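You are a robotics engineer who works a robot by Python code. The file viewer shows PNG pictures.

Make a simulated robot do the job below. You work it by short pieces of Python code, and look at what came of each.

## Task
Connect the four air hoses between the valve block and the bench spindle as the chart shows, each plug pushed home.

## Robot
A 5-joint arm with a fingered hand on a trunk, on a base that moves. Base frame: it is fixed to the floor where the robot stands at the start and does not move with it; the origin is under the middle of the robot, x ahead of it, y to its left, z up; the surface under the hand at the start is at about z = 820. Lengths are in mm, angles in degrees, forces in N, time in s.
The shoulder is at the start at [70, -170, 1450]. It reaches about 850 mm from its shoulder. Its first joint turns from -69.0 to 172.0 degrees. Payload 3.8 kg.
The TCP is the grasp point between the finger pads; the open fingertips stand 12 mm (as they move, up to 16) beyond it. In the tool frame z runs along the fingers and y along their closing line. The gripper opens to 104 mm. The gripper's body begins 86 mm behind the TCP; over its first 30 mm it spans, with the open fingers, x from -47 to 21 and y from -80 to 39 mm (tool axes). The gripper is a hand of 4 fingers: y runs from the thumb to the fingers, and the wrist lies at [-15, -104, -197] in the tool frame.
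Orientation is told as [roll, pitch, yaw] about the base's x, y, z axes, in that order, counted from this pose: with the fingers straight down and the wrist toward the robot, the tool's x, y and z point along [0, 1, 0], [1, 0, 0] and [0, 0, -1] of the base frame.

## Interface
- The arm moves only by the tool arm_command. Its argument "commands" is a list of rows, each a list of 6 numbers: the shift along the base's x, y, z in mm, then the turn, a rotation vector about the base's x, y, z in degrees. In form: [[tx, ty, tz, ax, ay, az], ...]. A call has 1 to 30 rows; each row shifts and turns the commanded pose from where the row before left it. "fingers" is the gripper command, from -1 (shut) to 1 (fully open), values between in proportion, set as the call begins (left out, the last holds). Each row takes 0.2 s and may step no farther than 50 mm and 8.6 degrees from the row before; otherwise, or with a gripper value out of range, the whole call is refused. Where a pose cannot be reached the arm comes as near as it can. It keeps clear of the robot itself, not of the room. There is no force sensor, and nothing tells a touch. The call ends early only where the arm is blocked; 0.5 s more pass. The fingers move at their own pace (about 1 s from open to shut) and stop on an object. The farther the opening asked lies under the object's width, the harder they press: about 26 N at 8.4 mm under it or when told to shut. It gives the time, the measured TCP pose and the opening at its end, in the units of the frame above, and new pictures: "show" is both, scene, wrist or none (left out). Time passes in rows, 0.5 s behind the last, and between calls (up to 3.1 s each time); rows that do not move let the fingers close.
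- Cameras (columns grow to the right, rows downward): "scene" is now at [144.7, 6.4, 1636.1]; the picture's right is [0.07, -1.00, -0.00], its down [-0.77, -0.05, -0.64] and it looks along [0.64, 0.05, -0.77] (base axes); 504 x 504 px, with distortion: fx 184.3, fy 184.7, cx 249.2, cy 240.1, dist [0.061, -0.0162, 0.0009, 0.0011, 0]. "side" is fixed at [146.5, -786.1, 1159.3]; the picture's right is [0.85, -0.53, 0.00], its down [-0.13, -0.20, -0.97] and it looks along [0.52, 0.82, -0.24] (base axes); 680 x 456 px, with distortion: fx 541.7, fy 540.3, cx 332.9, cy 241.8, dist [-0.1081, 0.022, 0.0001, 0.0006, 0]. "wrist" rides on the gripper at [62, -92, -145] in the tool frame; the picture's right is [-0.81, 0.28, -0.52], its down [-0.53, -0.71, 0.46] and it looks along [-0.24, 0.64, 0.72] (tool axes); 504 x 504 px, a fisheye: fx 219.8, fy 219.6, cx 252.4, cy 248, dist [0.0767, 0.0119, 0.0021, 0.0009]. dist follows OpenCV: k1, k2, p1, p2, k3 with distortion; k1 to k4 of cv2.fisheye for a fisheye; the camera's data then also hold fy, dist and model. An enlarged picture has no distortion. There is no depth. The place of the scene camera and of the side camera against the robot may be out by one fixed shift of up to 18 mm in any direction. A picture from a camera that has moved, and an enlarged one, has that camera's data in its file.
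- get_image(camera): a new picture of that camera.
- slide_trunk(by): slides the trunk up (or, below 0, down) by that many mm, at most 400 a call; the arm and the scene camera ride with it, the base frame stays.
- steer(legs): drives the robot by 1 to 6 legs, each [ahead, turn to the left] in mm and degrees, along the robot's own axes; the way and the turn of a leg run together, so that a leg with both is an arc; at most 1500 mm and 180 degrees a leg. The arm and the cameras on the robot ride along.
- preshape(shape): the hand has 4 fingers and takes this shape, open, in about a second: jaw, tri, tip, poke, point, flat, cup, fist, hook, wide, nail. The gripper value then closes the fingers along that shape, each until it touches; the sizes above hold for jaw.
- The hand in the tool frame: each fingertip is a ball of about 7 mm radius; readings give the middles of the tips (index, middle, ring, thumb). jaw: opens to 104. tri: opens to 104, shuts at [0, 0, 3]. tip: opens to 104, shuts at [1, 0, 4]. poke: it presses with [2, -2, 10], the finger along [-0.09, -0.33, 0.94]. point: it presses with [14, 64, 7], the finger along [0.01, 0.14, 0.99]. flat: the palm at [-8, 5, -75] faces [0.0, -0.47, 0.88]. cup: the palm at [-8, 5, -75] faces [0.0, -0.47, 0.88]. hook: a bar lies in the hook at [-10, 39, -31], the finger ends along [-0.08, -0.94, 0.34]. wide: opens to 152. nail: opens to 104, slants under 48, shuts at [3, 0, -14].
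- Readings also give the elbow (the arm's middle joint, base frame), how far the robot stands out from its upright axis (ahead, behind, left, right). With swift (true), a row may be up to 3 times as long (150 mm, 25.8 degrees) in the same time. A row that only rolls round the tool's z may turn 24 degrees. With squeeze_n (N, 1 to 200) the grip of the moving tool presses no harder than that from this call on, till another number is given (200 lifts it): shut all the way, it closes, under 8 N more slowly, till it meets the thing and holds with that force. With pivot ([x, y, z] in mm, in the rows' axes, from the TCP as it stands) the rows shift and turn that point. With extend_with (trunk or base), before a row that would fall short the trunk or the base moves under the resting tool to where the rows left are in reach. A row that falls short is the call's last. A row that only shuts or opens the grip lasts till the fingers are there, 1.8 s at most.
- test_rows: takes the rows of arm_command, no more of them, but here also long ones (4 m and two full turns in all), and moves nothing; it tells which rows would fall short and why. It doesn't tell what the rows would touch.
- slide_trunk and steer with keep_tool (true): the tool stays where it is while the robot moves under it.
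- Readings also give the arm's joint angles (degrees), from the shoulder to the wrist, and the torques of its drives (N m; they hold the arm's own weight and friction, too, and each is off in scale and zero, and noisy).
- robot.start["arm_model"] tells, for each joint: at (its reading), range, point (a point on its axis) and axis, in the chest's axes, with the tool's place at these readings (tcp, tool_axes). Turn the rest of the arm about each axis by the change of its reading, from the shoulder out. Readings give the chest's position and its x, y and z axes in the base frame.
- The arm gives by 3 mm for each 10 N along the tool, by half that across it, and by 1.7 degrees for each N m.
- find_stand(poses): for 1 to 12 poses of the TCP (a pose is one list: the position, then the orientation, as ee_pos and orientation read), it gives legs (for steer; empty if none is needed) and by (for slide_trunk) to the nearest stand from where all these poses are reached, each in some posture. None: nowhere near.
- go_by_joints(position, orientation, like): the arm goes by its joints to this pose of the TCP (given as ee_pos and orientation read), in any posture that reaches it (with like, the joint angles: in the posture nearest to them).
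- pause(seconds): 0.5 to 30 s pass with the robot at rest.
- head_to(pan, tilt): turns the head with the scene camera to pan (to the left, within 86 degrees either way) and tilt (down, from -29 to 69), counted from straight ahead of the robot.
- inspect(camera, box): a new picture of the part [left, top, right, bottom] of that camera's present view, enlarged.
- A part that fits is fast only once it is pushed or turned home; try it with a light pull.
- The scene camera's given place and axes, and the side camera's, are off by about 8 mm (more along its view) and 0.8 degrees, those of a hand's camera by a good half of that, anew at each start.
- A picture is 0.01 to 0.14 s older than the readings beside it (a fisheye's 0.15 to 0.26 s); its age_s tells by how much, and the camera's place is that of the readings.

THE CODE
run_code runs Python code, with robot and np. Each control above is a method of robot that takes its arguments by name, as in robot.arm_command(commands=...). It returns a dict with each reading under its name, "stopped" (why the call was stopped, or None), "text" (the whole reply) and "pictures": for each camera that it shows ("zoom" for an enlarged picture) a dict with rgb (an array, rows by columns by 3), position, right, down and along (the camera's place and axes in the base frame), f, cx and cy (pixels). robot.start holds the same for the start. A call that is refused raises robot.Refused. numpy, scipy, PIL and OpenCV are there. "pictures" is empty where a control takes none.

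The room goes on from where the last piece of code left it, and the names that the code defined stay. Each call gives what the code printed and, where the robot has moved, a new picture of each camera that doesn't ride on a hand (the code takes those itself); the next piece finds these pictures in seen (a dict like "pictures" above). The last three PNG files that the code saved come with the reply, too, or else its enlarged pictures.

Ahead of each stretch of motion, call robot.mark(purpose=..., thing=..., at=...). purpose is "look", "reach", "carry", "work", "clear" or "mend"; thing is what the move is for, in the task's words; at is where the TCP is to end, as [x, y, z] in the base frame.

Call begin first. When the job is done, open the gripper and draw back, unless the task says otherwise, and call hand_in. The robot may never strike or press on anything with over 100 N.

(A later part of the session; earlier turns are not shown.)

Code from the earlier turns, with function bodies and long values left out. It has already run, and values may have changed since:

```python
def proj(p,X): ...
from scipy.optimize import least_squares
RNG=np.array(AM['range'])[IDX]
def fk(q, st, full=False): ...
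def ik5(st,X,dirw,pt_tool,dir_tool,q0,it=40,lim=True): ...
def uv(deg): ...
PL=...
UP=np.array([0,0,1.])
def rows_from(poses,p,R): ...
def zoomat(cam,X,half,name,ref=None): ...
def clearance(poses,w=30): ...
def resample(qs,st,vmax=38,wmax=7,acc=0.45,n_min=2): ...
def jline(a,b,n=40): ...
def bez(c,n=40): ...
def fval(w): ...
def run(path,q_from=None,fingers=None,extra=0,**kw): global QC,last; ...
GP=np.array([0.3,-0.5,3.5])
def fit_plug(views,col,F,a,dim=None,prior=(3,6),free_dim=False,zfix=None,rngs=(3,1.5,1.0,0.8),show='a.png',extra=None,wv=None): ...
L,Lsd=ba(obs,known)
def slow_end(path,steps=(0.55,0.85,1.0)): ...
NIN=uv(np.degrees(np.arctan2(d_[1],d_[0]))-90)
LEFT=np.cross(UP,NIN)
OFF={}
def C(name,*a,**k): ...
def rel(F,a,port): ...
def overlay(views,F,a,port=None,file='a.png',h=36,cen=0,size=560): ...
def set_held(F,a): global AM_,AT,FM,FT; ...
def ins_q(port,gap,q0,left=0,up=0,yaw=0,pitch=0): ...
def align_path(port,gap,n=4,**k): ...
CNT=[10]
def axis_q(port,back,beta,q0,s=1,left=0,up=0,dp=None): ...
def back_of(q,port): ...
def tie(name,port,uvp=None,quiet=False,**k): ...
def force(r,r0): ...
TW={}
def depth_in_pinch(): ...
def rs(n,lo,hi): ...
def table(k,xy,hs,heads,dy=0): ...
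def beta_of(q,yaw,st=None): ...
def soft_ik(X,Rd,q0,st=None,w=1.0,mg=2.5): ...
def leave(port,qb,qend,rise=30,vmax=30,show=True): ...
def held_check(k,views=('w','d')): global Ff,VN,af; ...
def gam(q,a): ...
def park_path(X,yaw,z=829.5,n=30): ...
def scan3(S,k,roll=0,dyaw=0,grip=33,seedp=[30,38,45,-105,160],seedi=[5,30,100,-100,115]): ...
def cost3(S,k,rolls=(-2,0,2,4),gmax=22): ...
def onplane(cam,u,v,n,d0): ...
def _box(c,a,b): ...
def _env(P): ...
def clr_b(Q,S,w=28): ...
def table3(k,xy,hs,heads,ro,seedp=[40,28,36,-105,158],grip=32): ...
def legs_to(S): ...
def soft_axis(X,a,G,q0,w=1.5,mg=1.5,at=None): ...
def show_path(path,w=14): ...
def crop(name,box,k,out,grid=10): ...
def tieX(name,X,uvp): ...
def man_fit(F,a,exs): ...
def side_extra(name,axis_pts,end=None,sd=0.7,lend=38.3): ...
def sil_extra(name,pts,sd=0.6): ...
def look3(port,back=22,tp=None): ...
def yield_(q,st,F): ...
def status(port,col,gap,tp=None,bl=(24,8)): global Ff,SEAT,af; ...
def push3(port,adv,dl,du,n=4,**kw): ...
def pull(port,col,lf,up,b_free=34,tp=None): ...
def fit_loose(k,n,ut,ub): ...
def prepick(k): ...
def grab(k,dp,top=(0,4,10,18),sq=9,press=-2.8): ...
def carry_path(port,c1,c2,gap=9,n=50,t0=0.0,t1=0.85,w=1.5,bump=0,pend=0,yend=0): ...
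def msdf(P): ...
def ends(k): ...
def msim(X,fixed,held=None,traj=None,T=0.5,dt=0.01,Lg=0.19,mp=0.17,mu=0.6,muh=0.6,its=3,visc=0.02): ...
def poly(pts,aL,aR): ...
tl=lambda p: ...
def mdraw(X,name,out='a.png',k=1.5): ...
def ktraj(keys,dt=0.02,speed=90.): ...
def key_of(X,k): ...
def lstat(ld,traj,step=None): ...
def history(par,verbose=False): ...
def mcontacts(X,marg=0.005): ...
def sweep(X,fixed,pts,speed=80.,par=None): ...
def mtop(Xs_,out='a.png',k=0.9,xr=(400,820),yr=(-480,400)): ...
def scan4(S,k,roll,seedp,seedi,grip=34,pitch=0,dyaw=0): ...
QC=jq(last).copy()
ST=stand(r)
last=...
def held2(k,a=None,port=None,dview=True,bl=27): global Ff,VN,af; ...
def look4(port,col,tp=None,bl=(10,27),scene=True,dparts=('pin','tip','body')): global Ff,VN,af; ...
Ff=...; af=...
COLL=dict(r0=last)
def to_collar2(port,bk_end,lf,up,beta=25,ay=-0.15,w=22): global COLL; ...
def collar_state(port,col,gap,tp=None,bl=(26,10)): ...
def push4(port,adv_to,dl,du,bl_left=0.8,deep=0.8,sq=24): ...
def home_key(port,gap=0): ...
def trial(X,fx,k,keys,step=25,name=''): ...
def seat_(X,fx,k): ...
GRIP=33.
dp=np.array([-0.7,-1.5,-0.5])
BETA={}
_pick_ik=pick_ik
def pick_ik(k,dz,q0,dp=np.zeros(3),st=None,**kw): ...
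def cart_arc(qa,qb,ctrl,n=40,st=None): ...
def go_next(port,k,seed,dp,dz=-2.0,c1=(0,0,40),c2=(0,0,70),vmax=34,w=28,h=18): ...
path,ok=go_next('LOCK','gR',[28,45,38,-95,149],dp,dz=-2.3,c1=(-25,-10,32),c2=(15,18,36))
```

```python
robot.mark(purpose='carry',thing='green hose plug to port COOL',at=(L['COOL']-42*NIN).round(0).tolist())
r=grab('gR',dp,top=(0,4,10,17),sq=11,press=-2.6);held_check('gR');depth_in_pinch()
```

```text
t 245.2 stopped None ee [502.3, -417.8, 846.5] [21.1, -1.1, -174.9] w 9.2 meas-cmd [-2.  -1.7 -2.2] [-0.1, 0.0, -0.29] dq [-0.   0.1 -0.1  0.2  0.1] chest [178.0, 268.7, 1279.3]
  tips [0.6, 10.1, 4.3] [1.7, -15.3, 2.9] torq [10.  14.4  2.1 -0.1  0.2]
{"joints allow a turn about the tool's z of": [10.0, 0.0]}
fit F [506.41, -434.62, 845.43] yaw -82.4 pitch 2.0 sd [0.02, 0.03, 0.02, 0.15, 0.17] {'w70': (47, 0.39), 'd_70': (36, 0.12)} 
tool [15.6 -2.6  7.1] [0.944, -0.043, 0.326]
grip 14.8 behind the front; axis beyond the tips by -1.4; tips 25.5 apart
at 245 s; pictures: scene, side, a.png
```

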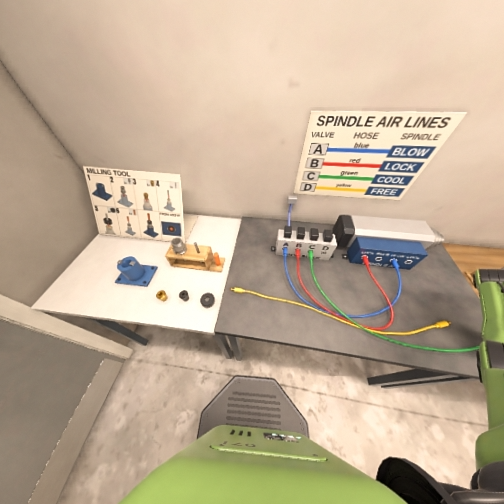

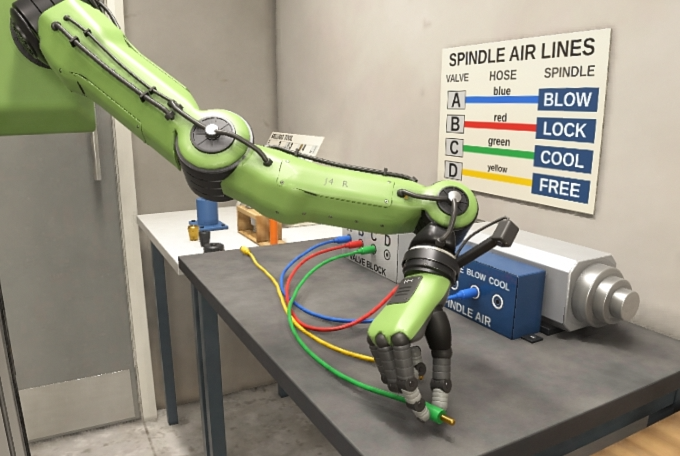

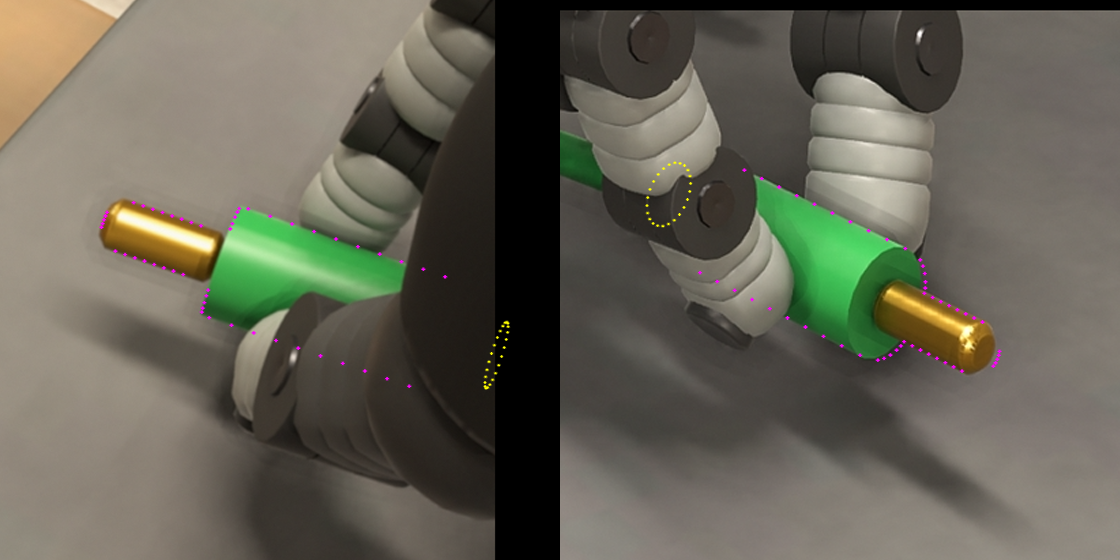

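```python
set_held(Ff,af)
d=carry_path('COOL',[[45,3,24.],[135,45,32]],[[-32,-25,3.]],gap=9,t0=0.0,t1=0.88,bump=5,pend=0)
path=slow_end(resample(d,ST,vmax=20,wmax=5.5),(0.7,1.0));ok=show_path(path)
```

```text
[ 509. -416.  847.] yaw -81 pitch 2 roll -1 [ 30.  46.  40. -99. 145.] {'table': 20.2} tip 271
[ 522. -414.  853.] yaw -77 pitch 3 roll -0 [  28.   46.   44. -100.  144.] {'table': 25.5} tip 261
[ 538. -409.  858.] yaw -72 pitch 4 roll 0 [  26.   46.   50. -100.  142.] {} tip 246
[ 552. -404.  861.] yaw -67 pitch 5 roll 1 [ 24.  46.  55. -99. 140.] {} tip 228
[ 566. -398.  864.] yaw -62 pitch 5 roll 1 [ 22.  46.  59. -98. 137.] {} tip 209
[ 580. -391.  866.] yaw -56 pitch 6 roll 1 [ 20.  46.  62. -97. 135.] {} tip 191
[ 592. -383.  868.] yaw -51 pitch 6 roll 1 [ 19.  45.  66. -95. 132.] {} tip 173
[ 605. -376.  870.] yaw -46 pitch 6 roll 1 [ 18.  45.  68. -93. 129.] {} tip 156
[ 617. -367.  871.] yaw -40 pitch 6 roll 1 [ 17.  45.  71. -91. 126.] {} tip 138
[ 629. -358.  872.] yaw -35 pitch 6 roll 1 [ 16.  45.  73. -89. 122.] {} tip 120
[ 641. -349.  873.] yaw -30 pitch 6 roll 1 [ 16.  44.  74. -87. 119.] {} tip 102
[ 653. -339.  873.] yaw -24 pitch 5 roll 0 [ 15.  44.  76. -85. 115.] {} tip 84
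[ 665. -328.  873.] yaw -19 pitch 5 roll 0 [ 15.  43.  77. -83. 111.] {} tip 67
[ 678. -317.  873.] yaw -14 pitch 4 roll -0 [ 15.  42.  77. -81. 106.] {} tip 50
[ 691. -303.  873.] yaw -9 pitch 3 roll -1 [ 16.  41.  78. -79. 101.] {} tip 36
[ 705. -290.  872.] yaw -5 pitch 2 roll -0 [ 18.  39.  77. -79.  96.] {} tip 23
[ 715. -280.  871.] yaw -5 pitch 1 roll 2 [ 21.  37.  75. -80.  94.] {'plugBLOW': 27.0} tip 13
[ 719. -277.  871.] yaw -5 pitch 0 roll 2 [ 22.  37.  74. -80.  94.] {'plugBLOW': 24.7} tip 10
[ 720. -276.  871.] yaw -5 pitch 0 roll 2 [ 23.  37.  73. -80.  93.] {'plugBLOW': 23.6} tip 9
19 every row is in reach
at 245 s; pictures: scene, side
```

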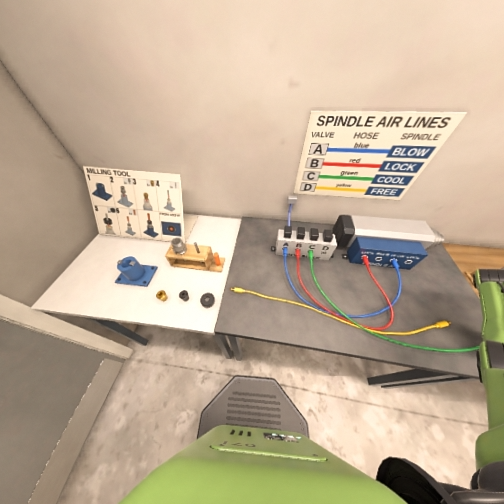

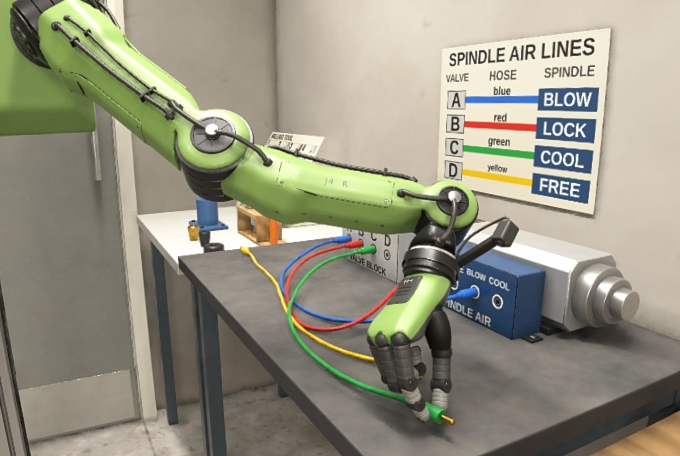

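```python
d=carry_path('COOL',[[40,2,36.],[135,45,42]],[[-32,-25,3.]],gap=9,t0=0.0,t1=0.88,bump=6,pend=0)
path=slow_end(resample(d,ST,vmax=20,wmax=5.5),(0.7,1.0));ps=[fk(q,ST) for q in path];t=robot.test_rows(commands=rows_from(ps,*fk(QC,ST)))['text'].split('\n')[0];print(t,len(path),clearance(ps,14))
if t.startswith('every'): r=run(path,fingers=-1,squeeze_n=14);look4('COOL','g')
```

```text
every row is in reach 19 {'spin': (33.7, 18, 0), 'table': (20.9, 0, 0), 'plugBLOW': (23.6, 18, 2)}
t 249.2 stopped None ee [719.1, -278.5, 873.3] [18.8, 2.4, -96.9] w 10.1 meas-cmd [-0.5 -2.9 -1.2] [-0.08, 0.06, -0.11] dq [-0.1  0.1 -0.2  0.3  0. ] chest [178.1, 268.9, 1279.4]
  tips [0.9, 10.3, 3.8] [1.1, -14.3, 2.7] torq [11.8 11.4  3.2  0.5  0.2]
{"joints allow a turn about the tool's z of": [0.0, 0.0]}
tie w71 COOL score 104 shift [-0.3  1.8 -1. ]
tie d_71 COOL score 179 shift [-0.1 -0.1 -0.4]
tie s_71 COOL score 131 shift [ 0.2 -0.1  0.2]
fit F [738.71, -277.85, 868.95] yaw -6.6 pitch 2.0 sd [0.05, 0.04, 0.06, 0.21, 0.21] {'w71': (30, 0.26), 'd_71': (15, 0.85), 's_71': (7, 0.55)} 
tip: gap 8.3 left -1.1 up -1.1 | yaw -2.0 pitch 2.0 | front gap 24.0 | tool [16.9 -2.8 10.5] [0.957, -0.006, 0.29]
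tips [[42.3, -11.1, -2.1], [41.4, 13.4, 0.1]]
at 249 s; pictures: scene, side, a.png
```

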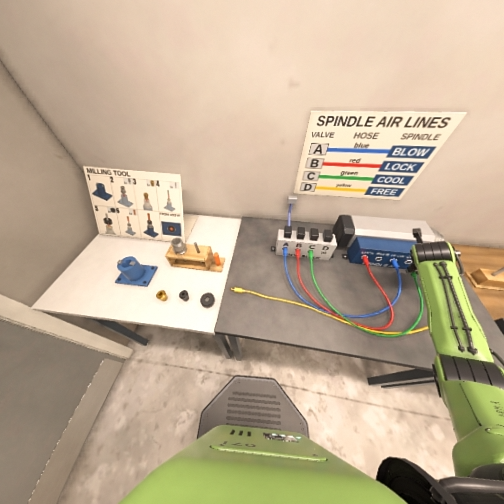

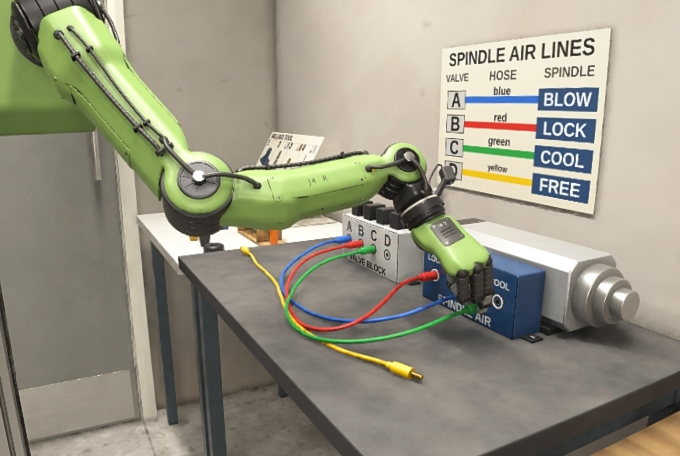

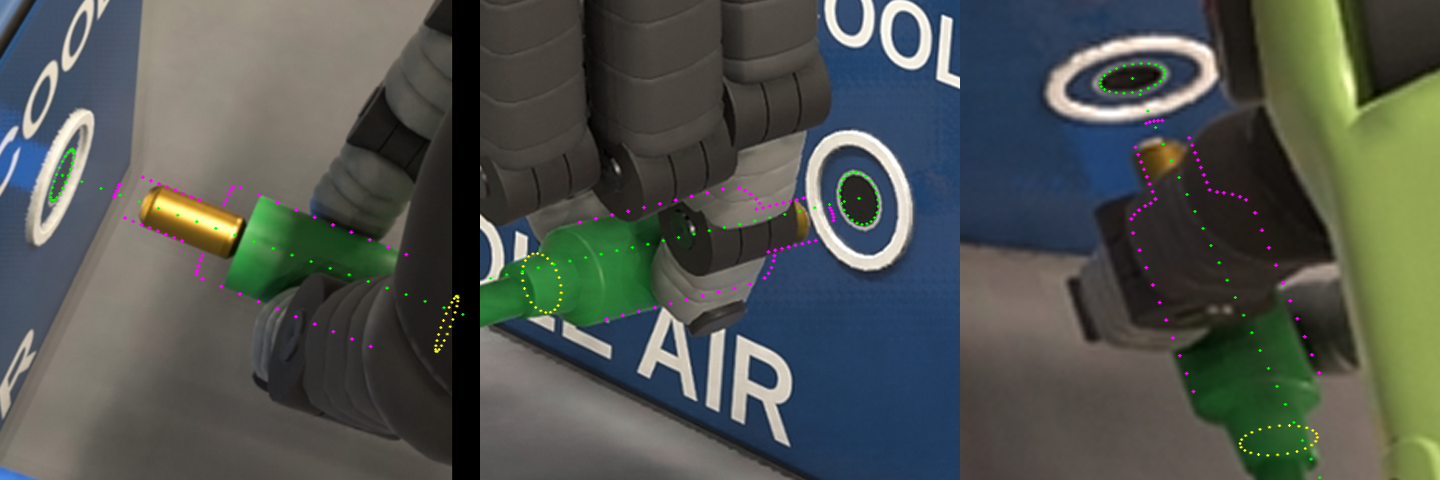

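```python
Ff,af,d=fit_plug(VN,'g',Ff-4.3*af,af,prior=(3,8),rngs=(2.5,1.5,1,0.8),show=None);overlay(list(VN),Ff,af,'COOL',size=480,cen=-4);rel(Ff,af,'COOL')
```

```text
fit F [734.36, -277.46, 868.54] yaw -6.8 pitch 1.6 sd [0.03, 0.04, 0.06, 0.17, 0.19] {'w71': (48, 0.43), 'd_71': (19, 0.8), 's_71': (7, 0.45)} 
tip: gap 12.7 left -1.1 up -1.6 | yaw -2.2 pitch 1.6 | front gap 28.3 | tool [12.6 -2.7  9.5] [0.955, -0.003, 0.296]
at 249 s; pictures: a.png
```

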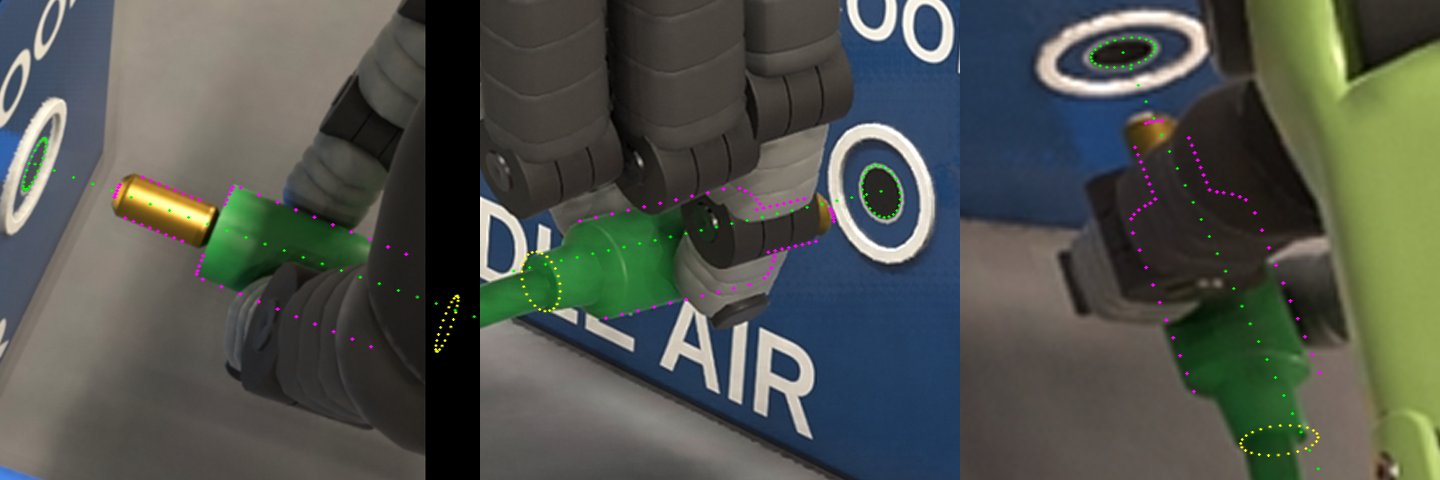

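```python
u=proj(C('d_71'),Ff-10*af)[0];crop('d_71',(int(u[0])-110,int(u[1])-65,int(u[0])+130,int(u[1])+65),5,'a.png')
```

```text
at 249 s; pictures: a.png
```

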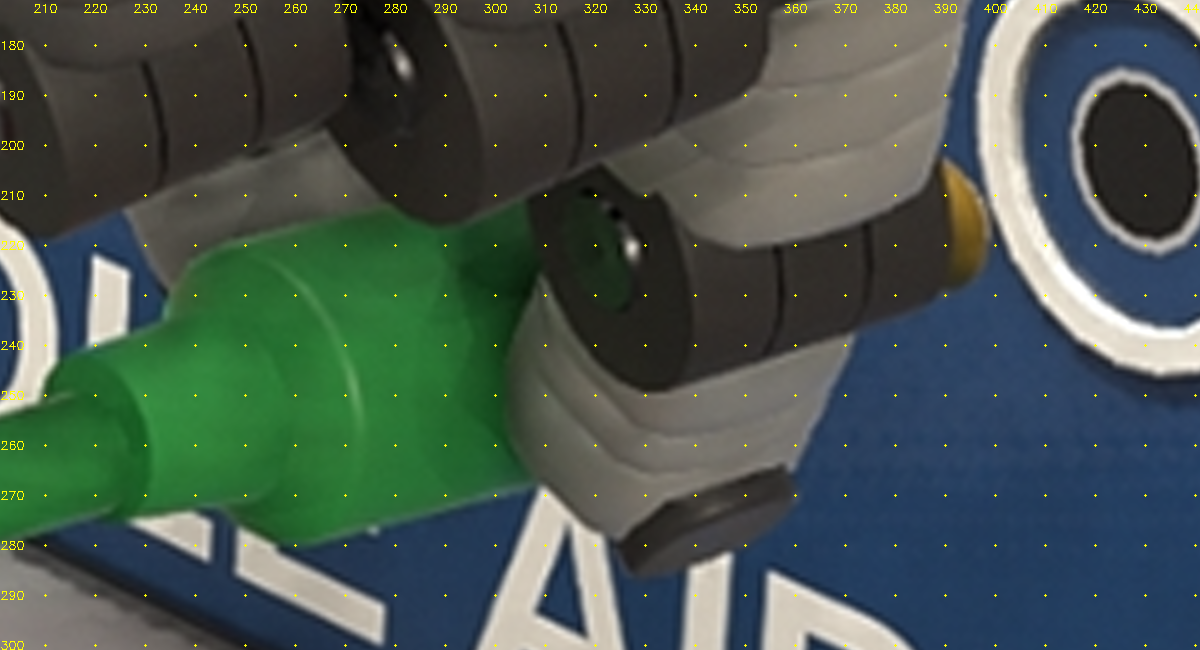

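```python
ex=side_extra('d_71',[(220.5,258),(270,246.5),(391,215.8),(391,215.8)],end=(220.5,258),sd=0.5)
Ff,af,d=fit_plug({'w71':dict(body_len=10)},'g',Ff,af,prior=(3,8),rngs=(1.5,1,0.8),show=None,extra=ex);print(ex(Ff,af));rel(Ff,af,'COOL')
set_held(Ff,af);path=align_path('COOL',2.5,n=5,left=0.2,pitch=-0.5,yaw=0);ok=show_path(path)
if ok:
    r=run(path);look4('COOL','g',dparts=('body',));u=proj(C(list(VN)[1]),Ff-10*af)[0];crop(list(VN)[1],(int(u[0])-110,int(u[1])-65,int(u[0])+130,int(u[1])+65),5,'b.png')
```

```text
fit F [734.4, -277.42, 868.86] yaw -5.8 pitch 2.1 sd [0.03, 0.03, 0.03, 0.14, 0.1] {'w71': (48, 0.26)} 
[-1.4  1.8 -0.4 -0.4  1.4]
tip: gap 12.6 left -0.8 up -1.2 | yaw -1.3 pitch 2.1 | front gap 28.3 | tool [12.8 -2.7  9.2] [0.957, -0.02, 0.288]
[ 719. -276.  869.] yaw -6 pitch 1 roll 3 [ 24.  37.  72. -81.  92.] {'plugBLOW': 22.6} tip 11
[ 721. -276.  870.] yaw -5 pitch 1 roll 3 [ 25.  36.  71. -81.  91.] {'spin': 29.7, 'plugBLOW': 22.6} tip 9
[ 723. -276.  870.] yaw -5 pitch 0 roll 3 [ 26.  36.  70. -81.  90.] {'spin': 27.7, 'plugBLOW': 22.6} tip 7
[ 725. -276.  871.] yaw -5 pitch -0 roll 3 [ 27.  36.  69. -81.  89.] {'spin': 25.7, 'plugBLOW': 22.6} tip 5
[ 727. -276.  871.] yaw -5 pitch -0 roll 4 [ 27.  36.  68. -81.  89.] {'spin': 23.7, 'plugBLOW': 19.6} tip 3
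5 every row is in reach
t 250.5 stopped None ee [728.4, -279.0, 876.2] [16.2, 3.4, -95.9] w 10.1 meas-cmd [-1.6 -2.7 -0.9] [-0.14, 0.04, -0.25] dq [-0.2  0.2  0.   0.3  0.2] chest [178.0, 268.7, 1279.4]
  tips [0.9, 10.3, 3.8] [1.1, -14.3, 2.7] torq [12.4 10.8  3.6  0.5  0.1]
{"joints allow a turn about the tool's z of": [0.0, 0.0]}
tie w72 COOL score 71 shift [-1.7  2.5 -1.4]
tie d_72 COOL score 108 shift [-0.1  0.1 -0.1]
tie s_72 COOL score 70 shift [-0.  -0.1  0.1]
fit F [743.99, -275.91, 871.09] yaw -5.6 pitch 1.1 sd [0.04, 0.07, 0.14, 0.24, 0.41] {'w72': (48, 0.4), 'd_72': (12, 0.33), 's_72': (2, 0.81)} 
tip: gap 3.2 left 1.6 up 0.8 | yaw -1.0 pitch 1.1 | front gap 18.9 | tool [13.1 -4.4  9.4] [0.965, -0.007, 0.261]
tips [[34.4, -10.2, 0.1], [33.9, 14.3, 2.7]]
at 251 s; pictures: scene, side, a.png, b.png
```

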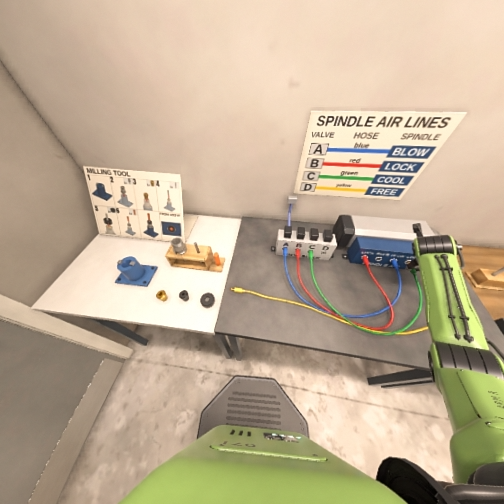

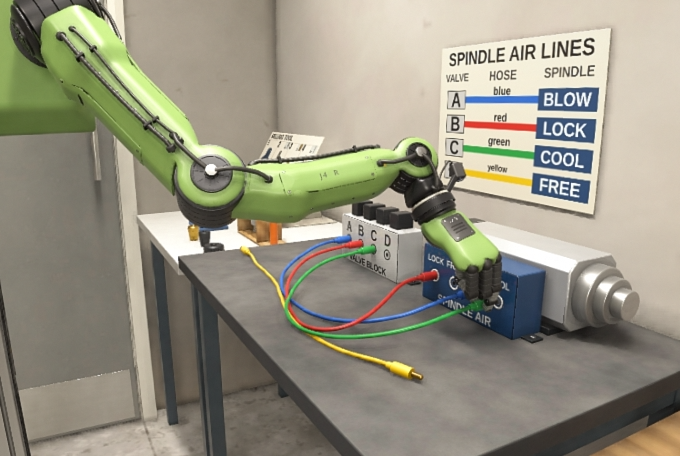

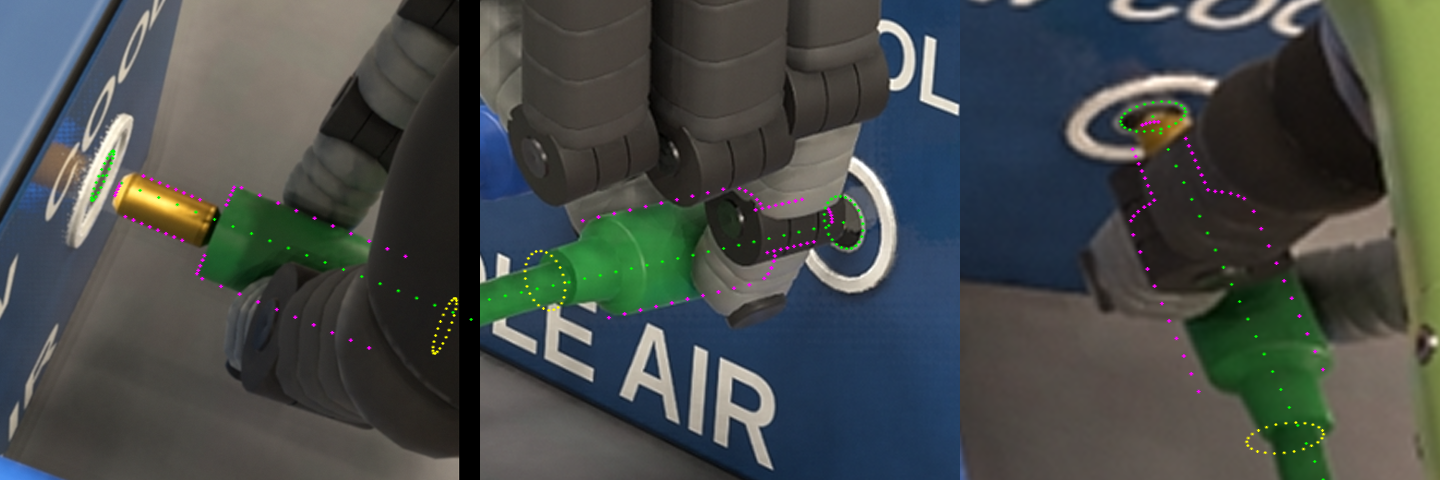

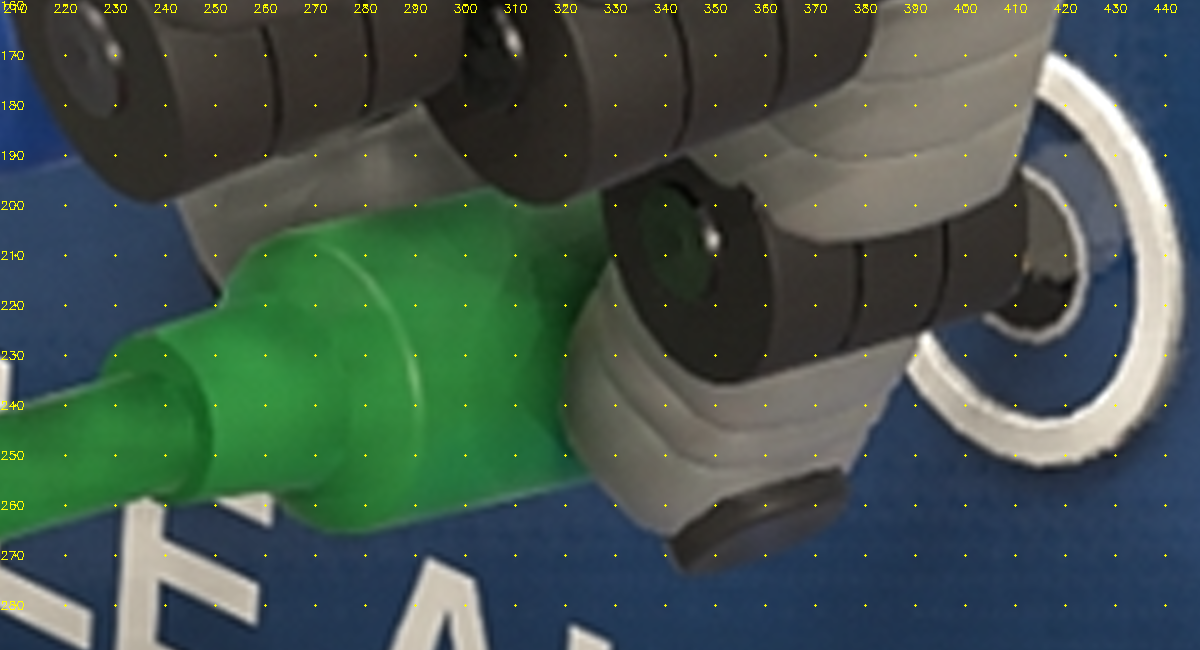

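```python
def insert(port,col,end=-14,gs=(2.3,1.0,-0.5,-3,-6,-9,-12),pitch=0,yaw=0,tp=None,sq=None):
    global COLL
    set_held(Ff,af);path=[];q=QC;COLL=dict(r0=last)
    for g in (*gs,end): q=ins_q(port,g,q,pitch=pitch,yaw=yaw,up=0.15*max(0,-g-8));path.append(q)
    ps=[fk(q,ST) for q in path];print(clearance(ps,11))
    robot.mark(purpose='work',thing=f'push plug into port {port}',at=ps[-1][0].round(0).tolist())
    r=run(path) if sq is None else run(path,fingers=-1,squeeze_n=sq)
    return status(port,col,6,tp,bl=(10,27))
Ff=Ff-0.4*LEFT;n=insert('COOL','g',end=-13.5,tp='FREE')
```

```text
{'spin': (7.1, 7, 0), 'table': (45.4, 4, 1), 'tab': (49.9, 7, 1), 'plugBLOW': (22.7, 0, 0)}
t 252.6 stopped None ee [742.1, -281.2, 875.7] [15.0, 5.2, -95.0] w 8.5 meas-cmd [-4.5 -1.7 -1.9] [-0.0, 0.15, -0.24] dq [-0.4  0.1  0.1 -0.1  0.3] chest [175.7, 270.7, 1280.0]
  tips [0.9, 10.3, 3.8] [-1.1, -13.1, 3.0] torq [15.8  9.7  5.1  1.9  0.3]
{"joints allow a turn about the tool's z of": [0.0, 0.0]}
tie d_73 FREE score 180 shift [ 0.1 -0.2 -0.4]
tie w73 COOL score 66 shift [-1.6  1.3 -0.6]
fit F [755.61, -279.2, 870.42] yaw -2.6 pitch -0.4 sd [0.05, 0.08, 0.13, 0.38, 0.41] {'w73': (26, 0.52), 'd_73': (13, 0.31)} 
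tip: gap -8.6 left 0.0 up -0.3 | yaw 2.0 pitch -0.4 | front gap 7.0 | tool [11.4 -2.7  8.8] [0.962, -0.041, 0.269]
tips [[20.2, -12.4, 0.2], [22.2, 10.9, 2.5]] mid [21.2 -0.7  1.4] collar [43.  -1.8  0.1] cmd [14.7 -0.7  3.6] force [6.4 0.4 0.6]
at 253 s; pictures: scene, side, a.png
```

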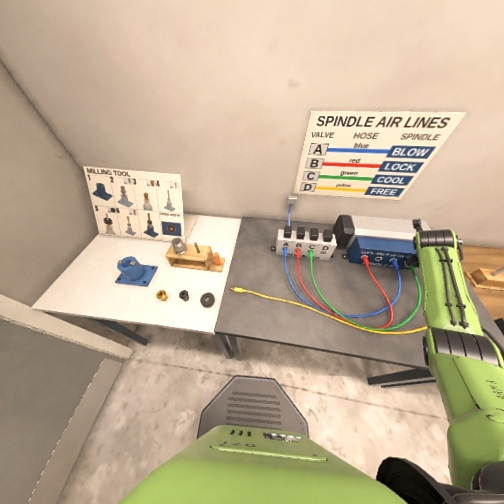

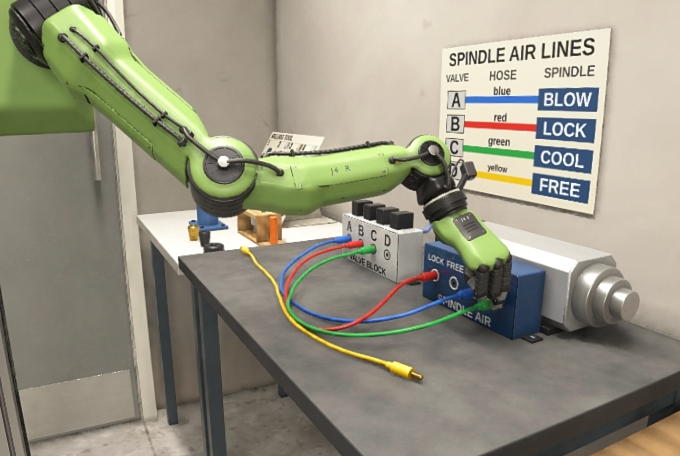

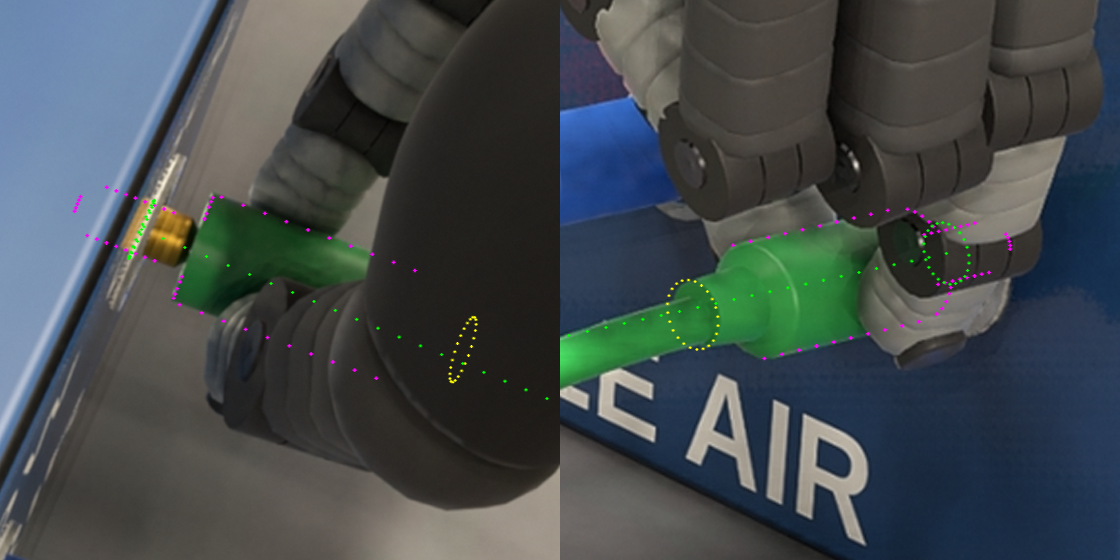

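```python
to_collar2('COOL',39.5,0.0,-0.6);collar_state('COOL','g',6.5,'FREE');print(yield_(QC,ST,15*NIN))
```

```text
{'spin': (10.1, 0, 0), 'table': (41.3, 4, 1), 'tab': (49.0, 0, 1), 'plugBLOW': (16.8, 2, 0)} [ 21.7  36.7  73.9 -79.8 103. ]
t 254.0 stopped None ee [719.8, -280.6, 872.8] [24.3, 4.8, -103.2] w 20.2 meas-cmd [-1.5 -4.2 -0.4] [-0.26, -0.01, 0.04] dq [-0.2  0.3 -0.1  0.5 -0.1] chest [176.9, 270.8, 1279.0]
  tips [0.2, 18.1, 3.4] [-0.6, -19.0, 2.7] torq [11.8 11.2  2.9  0.5  0.1]
{"joints allow a turn about the tool's z of": [20.0, -10.0]}
tie d_74 FREE score 6 shift [-1.8  1.7 -0.5]
tie w74 COOL score 89 shift [ 0.8  3.2 -1.4]
fit F [757.02, -278.34, 870.52] yaw -4.4 pitch 1.8 sd [0.07, 0.06, 0.09, 0.43, 0.86] {'w74': (30, 0.6), 'd_74': (11, 0.7)} 
tip: gap -10.0 left 0.5 up 0.4 | yaw 0.1 pitch 1.8 | front gap 5.7 | tool [ 31.3 -10.5  17.6] [0.908, -0.154, 0.39]
tips [[43.1, -19.4, -3.7], [38.6, 17.3, -0.3]] mid [40.9 -1.  -2. ] collar [41.7  0.4 -1.2] cmd [39.5  0.  -0.6] force [0. 0. 0.]
deeper by 0.8, toward index by 1.4 [ 0. -1.]
(array([ 6.1, -1.4,  3.3,  3.1,  0.4]), array([-7.9, -1.3, -4. ]))
at 254 s; pictures: scene, side, a.png
```

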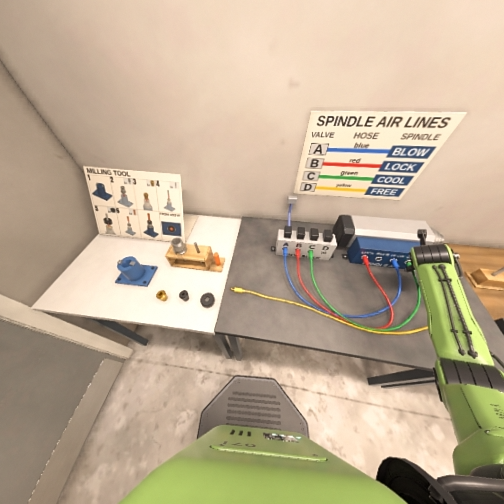

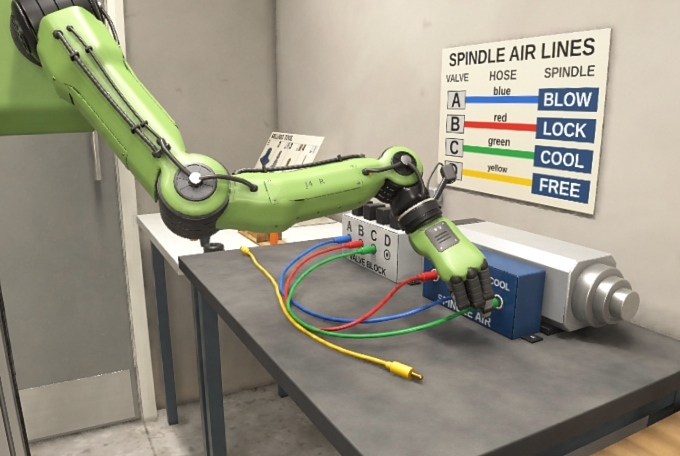

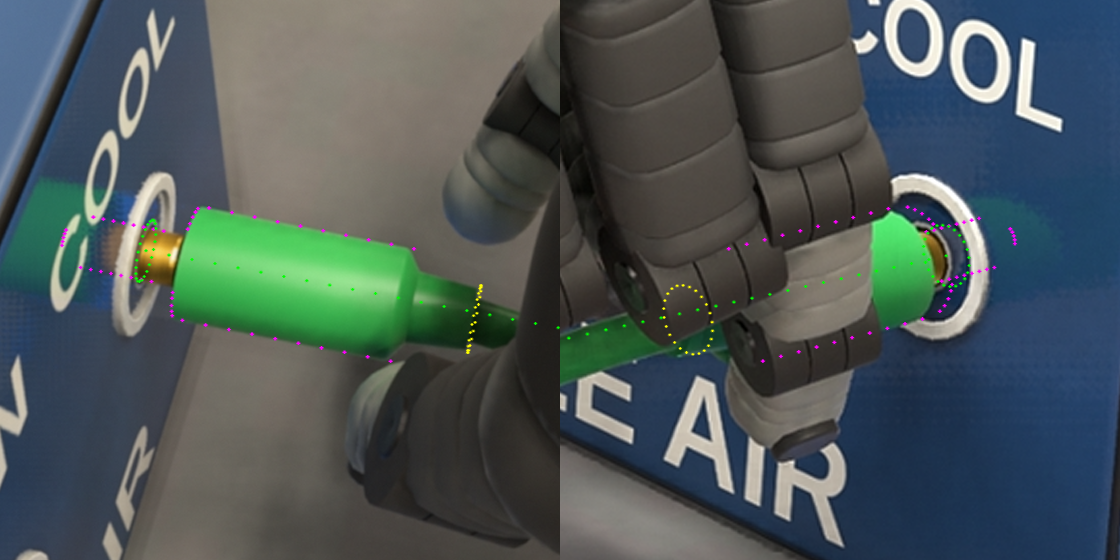

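```python
def look3(port,back=22,tp=None):
    CNT[0]+=1;i=CNT[0];import io,contextlib,os
    with contextlib.redirect_stdout(io.StringIO()):
        zoomat('side',[L[port]-back*NIN],56,f'd_{i}');zoomat('wrist',[L[port]-back*NIN],50,f'w{i}')
    for n in (f'w{i}',f'd_{i}'): os.remove(n+'.png')
    if port in 'ABCD': tie(f'd_{i}',tp or port)
    else: OFF[f'd_{i}']=np.array([-0.1,-0.1,-0.4])
    tie(f'w{i}',port);return [f'w{i}',f'd_{i}']
collar_state('COOL','g',6.0,bl=(26,7));n=[f'w{CNT[0]}',f'd_{CNT[0]}'];u=proj(C(n[1]),Ff-18*af)[0];crop(n[1],(int(u[0])-110,int(u[1])-65,int(u[0])+130,int(u[1])+75),5,'b.png')
```

```text
tie w75 COOL score 89 shift [ 0.8  3.2 -1.4]
fit F [757.27, -278.7, 869.93] yaw -4.0 pitch 3.1 sd [0.05, 0.05, 0.07, 0.3, 0.5] {'w75': (30, 0.35), 'd_75': (17, 0.36)} 
tip: gap -10.2 left 0.3 up 0.2 | yaw 0.6 pitch 3.1 | front gap 5.4 | tool [ 31.3 -10.1  18.2] [0.915, -0.163, 0.369]
tips [[43.1, -19.4, -3.7], [38.6, 17.3, -0.3]] mid [40.9 -1.  -2. ] collar [41.3 -0.2 -2.6] cmd [39.5  0.  -0.6] force [0. 0. 0.]
deeper by -0.6, toward index by 0.8 [ 0. -1.]
at 254 s; pictures: a.png, b.png
```

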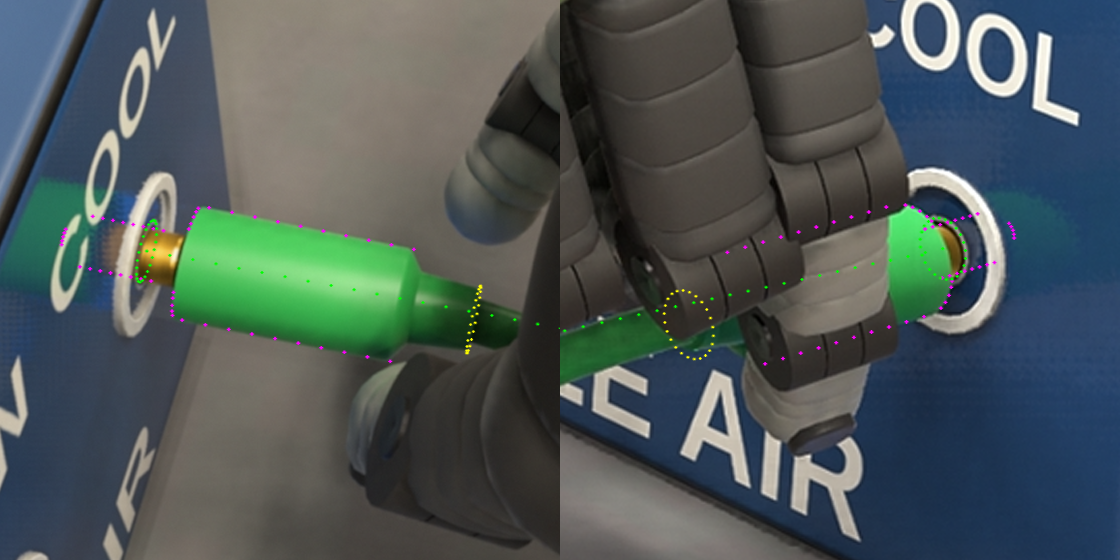

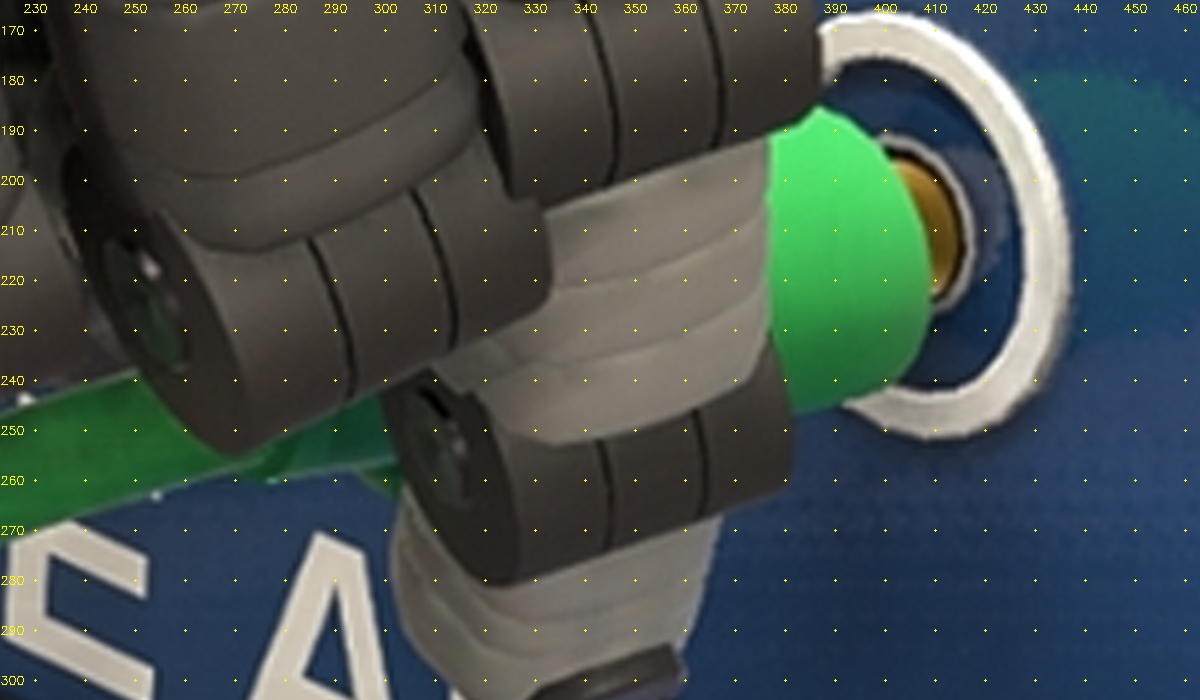

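```python
robot.mark(purpose='work',thing='push the green plug home in port COOL',at=(L['COOL']-26*NIN).round(0).tolist())
r=push4('COOL',26.0,2.2,1.5); print(r['stopped']); n=status('COOL','g',2)
```

```text
base [39.7  1.5 -2.  -1.4]
t 256.3 stopped None ee [728.1, -277.0, 871.6] [23.2, 6.6, -103.9] w 0.0 meas-cmd [-8.4 -3.2 -4.3] [0.21, 0.76, -0.54] dq [-0.6  0.2  0.1 -0.5  0.2] chest [176.1, 270.4, 1279.0]
  tips [1.2, 6.8, 5.6] [-3.1, -7.9, 2.4] torq [19.1  8.8  7.7  3.6  0.4]
{"joints allow a turn about the tool's z of": [20.0, -10.0]}
None
tie w76 COOL score 55 shift [-2.8  2.3 -1.5]
fit F [759.77, -278.54, 870.53] yaw -5.4 pitch -2.3 sd [0.07, 0.05, 0.07, 0.42, 0.84] {'w76': (30, 0.26), 'd_76': (20, 0.36)} 
tip: gap -12.7 left 0.3 up -0.7 | yaw -0.9 pitch -2.3 | front gap 2.9 | tool [27.9 -6.  13.9] [0.886, -0.141, 0.442]
tips [[35.3, -5.1, -6.0], [38.1, 10.0, -3.0]] mid [36.7  2.4 -4.5] collar [38.9  1.   1.4] cmd [24.6  3.9  2.1] force [13.   4.7  3.6]
at 256 s; pictures: scene, side, a.png
```

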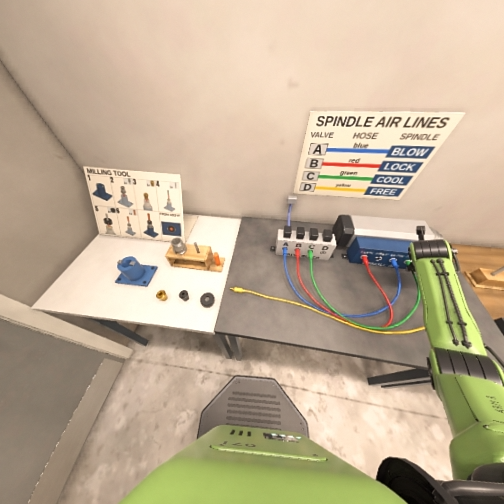

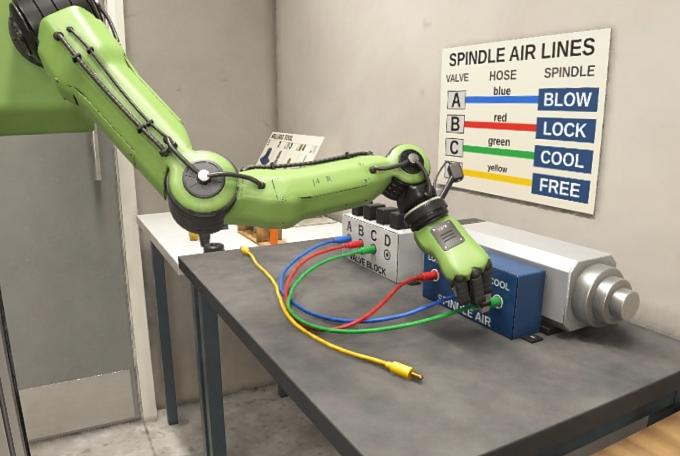

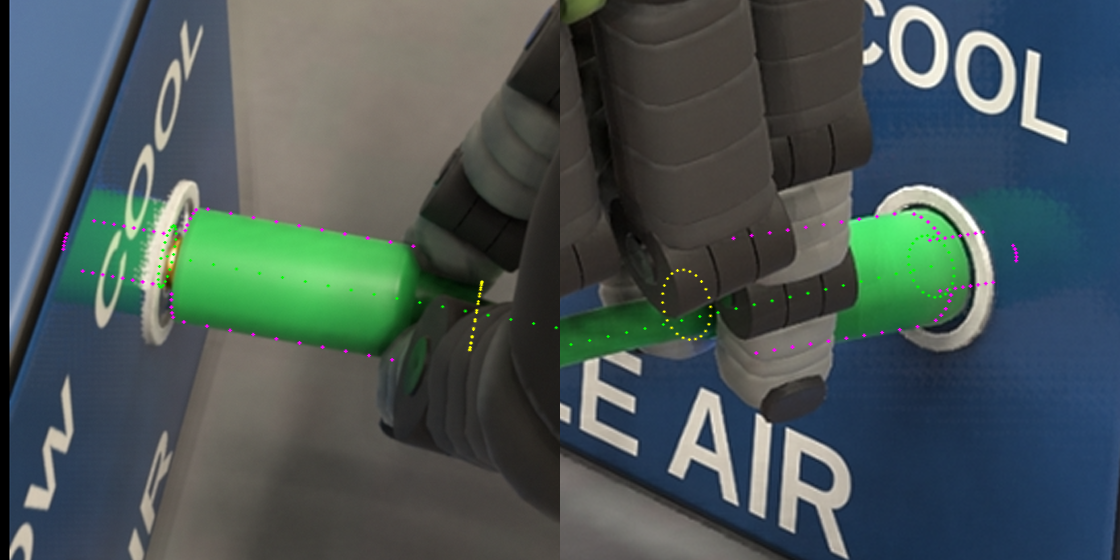

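```python
n=status('COOL','g',1)
```

```text
tie w77 COOL score 53 shift [-2.8  2.3 -1.5]
fit F [759.79, -278.54, 870.54] yaw -5.4 pitch -2.2 sd [0.07, 0.05, 0.07, 0.42, 0.84] {'w77': (30, 0.31), 'd_77': (20, 0.34)} 
tip: gap -12.7 left 0.3 up -0.7 | yaw -0.8 pitch -2.2 | front gap 2.9 | tool [27.9 -6.  13.9] [0.886, -0.142, 0.44]
tips [[35.3, -5.1, -5.9], [38.1, 10.0, -3.0]] mid [36.7  2.4 -4.5] collar [38.9  1.   1.3] cmd [24.6  3.9  2.1] force [13.   4.7  3.6]
at 256 s; pictures: a.png
```

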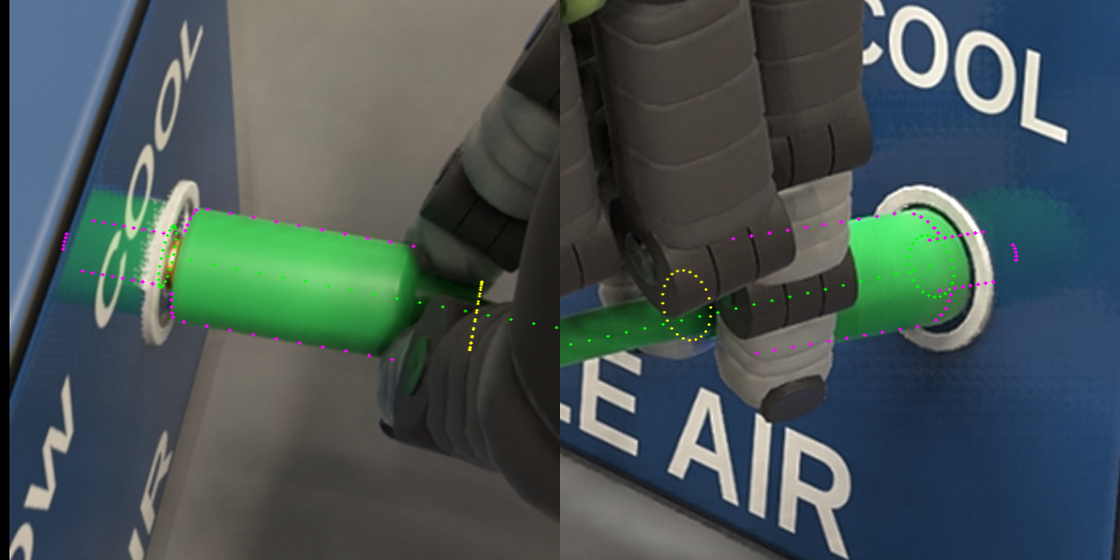

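```python
for F_ in ([13,4.7,3.6],[13,0,0],[18,0,0],[20,0,0],[18,1,1]):
    try: print(F_, yield_(QC,np.array(F_,float)))
    except Exception as e: print(e)
```

```text
yield_() missing 1 required positional argument: 'F'
yield_() missing 1 required positional argument: 'F'
yield_() missing 1 required positional argument: 'F'
yield_() missing 1 required positional argument: 'F'
yield_() missing 1 required positional argument: 'F'
at 256 s; pictures: none, as the robot has not moved
```

```python
B3=np.c_[NIN,LEFT,UP]
for F_ in ([13,4.7,3.6],[13,0,0],[18,0,0],[20,0,0],[18,1,1]):
    print(F_, yield_(QC,ST,B3@np.array(F_,float))[1].round(1))
print(force(last,COLL['r0']))
```

```text
[13, 4.7, 3.6] [-8.2 -3.  -4.5]
[13, 0, 0] [-6.8 -1.1 -3.5]
[18, 0, 0] [-9.5 -1.6 -4.9]
[20, 0, 0] [-10.5  -1.8  -5.4]
[18, 1, 1] [-9.8 -2.  -5.2]
(array([13. ,  4.7,  3.6]), array([ 0. ,  0.7, -0.1,  0. , -0.1]))
at 256 s; pictures: none, as the robot has not moved
```

```python
r=push3('COOL',4.5,-1.8,-0.3); print(r['stopped']); n=status('COOL','g',0.5)
```

```text
t 257.3 stopped None ee [729.7, -278.6, 868.9] [22.9, 6.6, -104.0] w 0.0 meas-cmd [-11.1  -2.6  -6.7] [-0.06, 1.08, -0.6] dq [-1.   0.3  0.3 -0.6  0.3] chest [173.8, 271.1, 1278.3]
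  tips [1.2, 6.8, 5.6] [-3.9, -7.7, 1.9] torq [22.2  9.5  9.4  4.9  0.7]
{"joints allow a turn about the tool's z of": [30.0, -10.0]}
None
tie w78 COOL score 67 shift [ 0.1  2.8 -1.2]
fit F [762.38, -278.84, 870.75] yaw -0.8 pitch 5.9 sd [0.06, 0.06, 0.06, 0.31, 0.54] {'w78': (27, 0.23), 'd_78': (24, 0.62)} 
tip: gap -15.3 left 1.4 up 1.8 | yaw 3.8 pitch 5.9 | front gap 0.3 | tool [29.6 -7.8 11.5] [0.922, -0.237, 0.307]
tips [[30.8, -5.9, -8.4], [34.5, 9.2, -5.3]] mid [32.6  1.6 -6.8] collar [36.  -2.  -3.5] cmd [20.1  2.1  1.8] force [18.3  2.8  5.9]
at 257 s; pictures: scene, side, a.png
```

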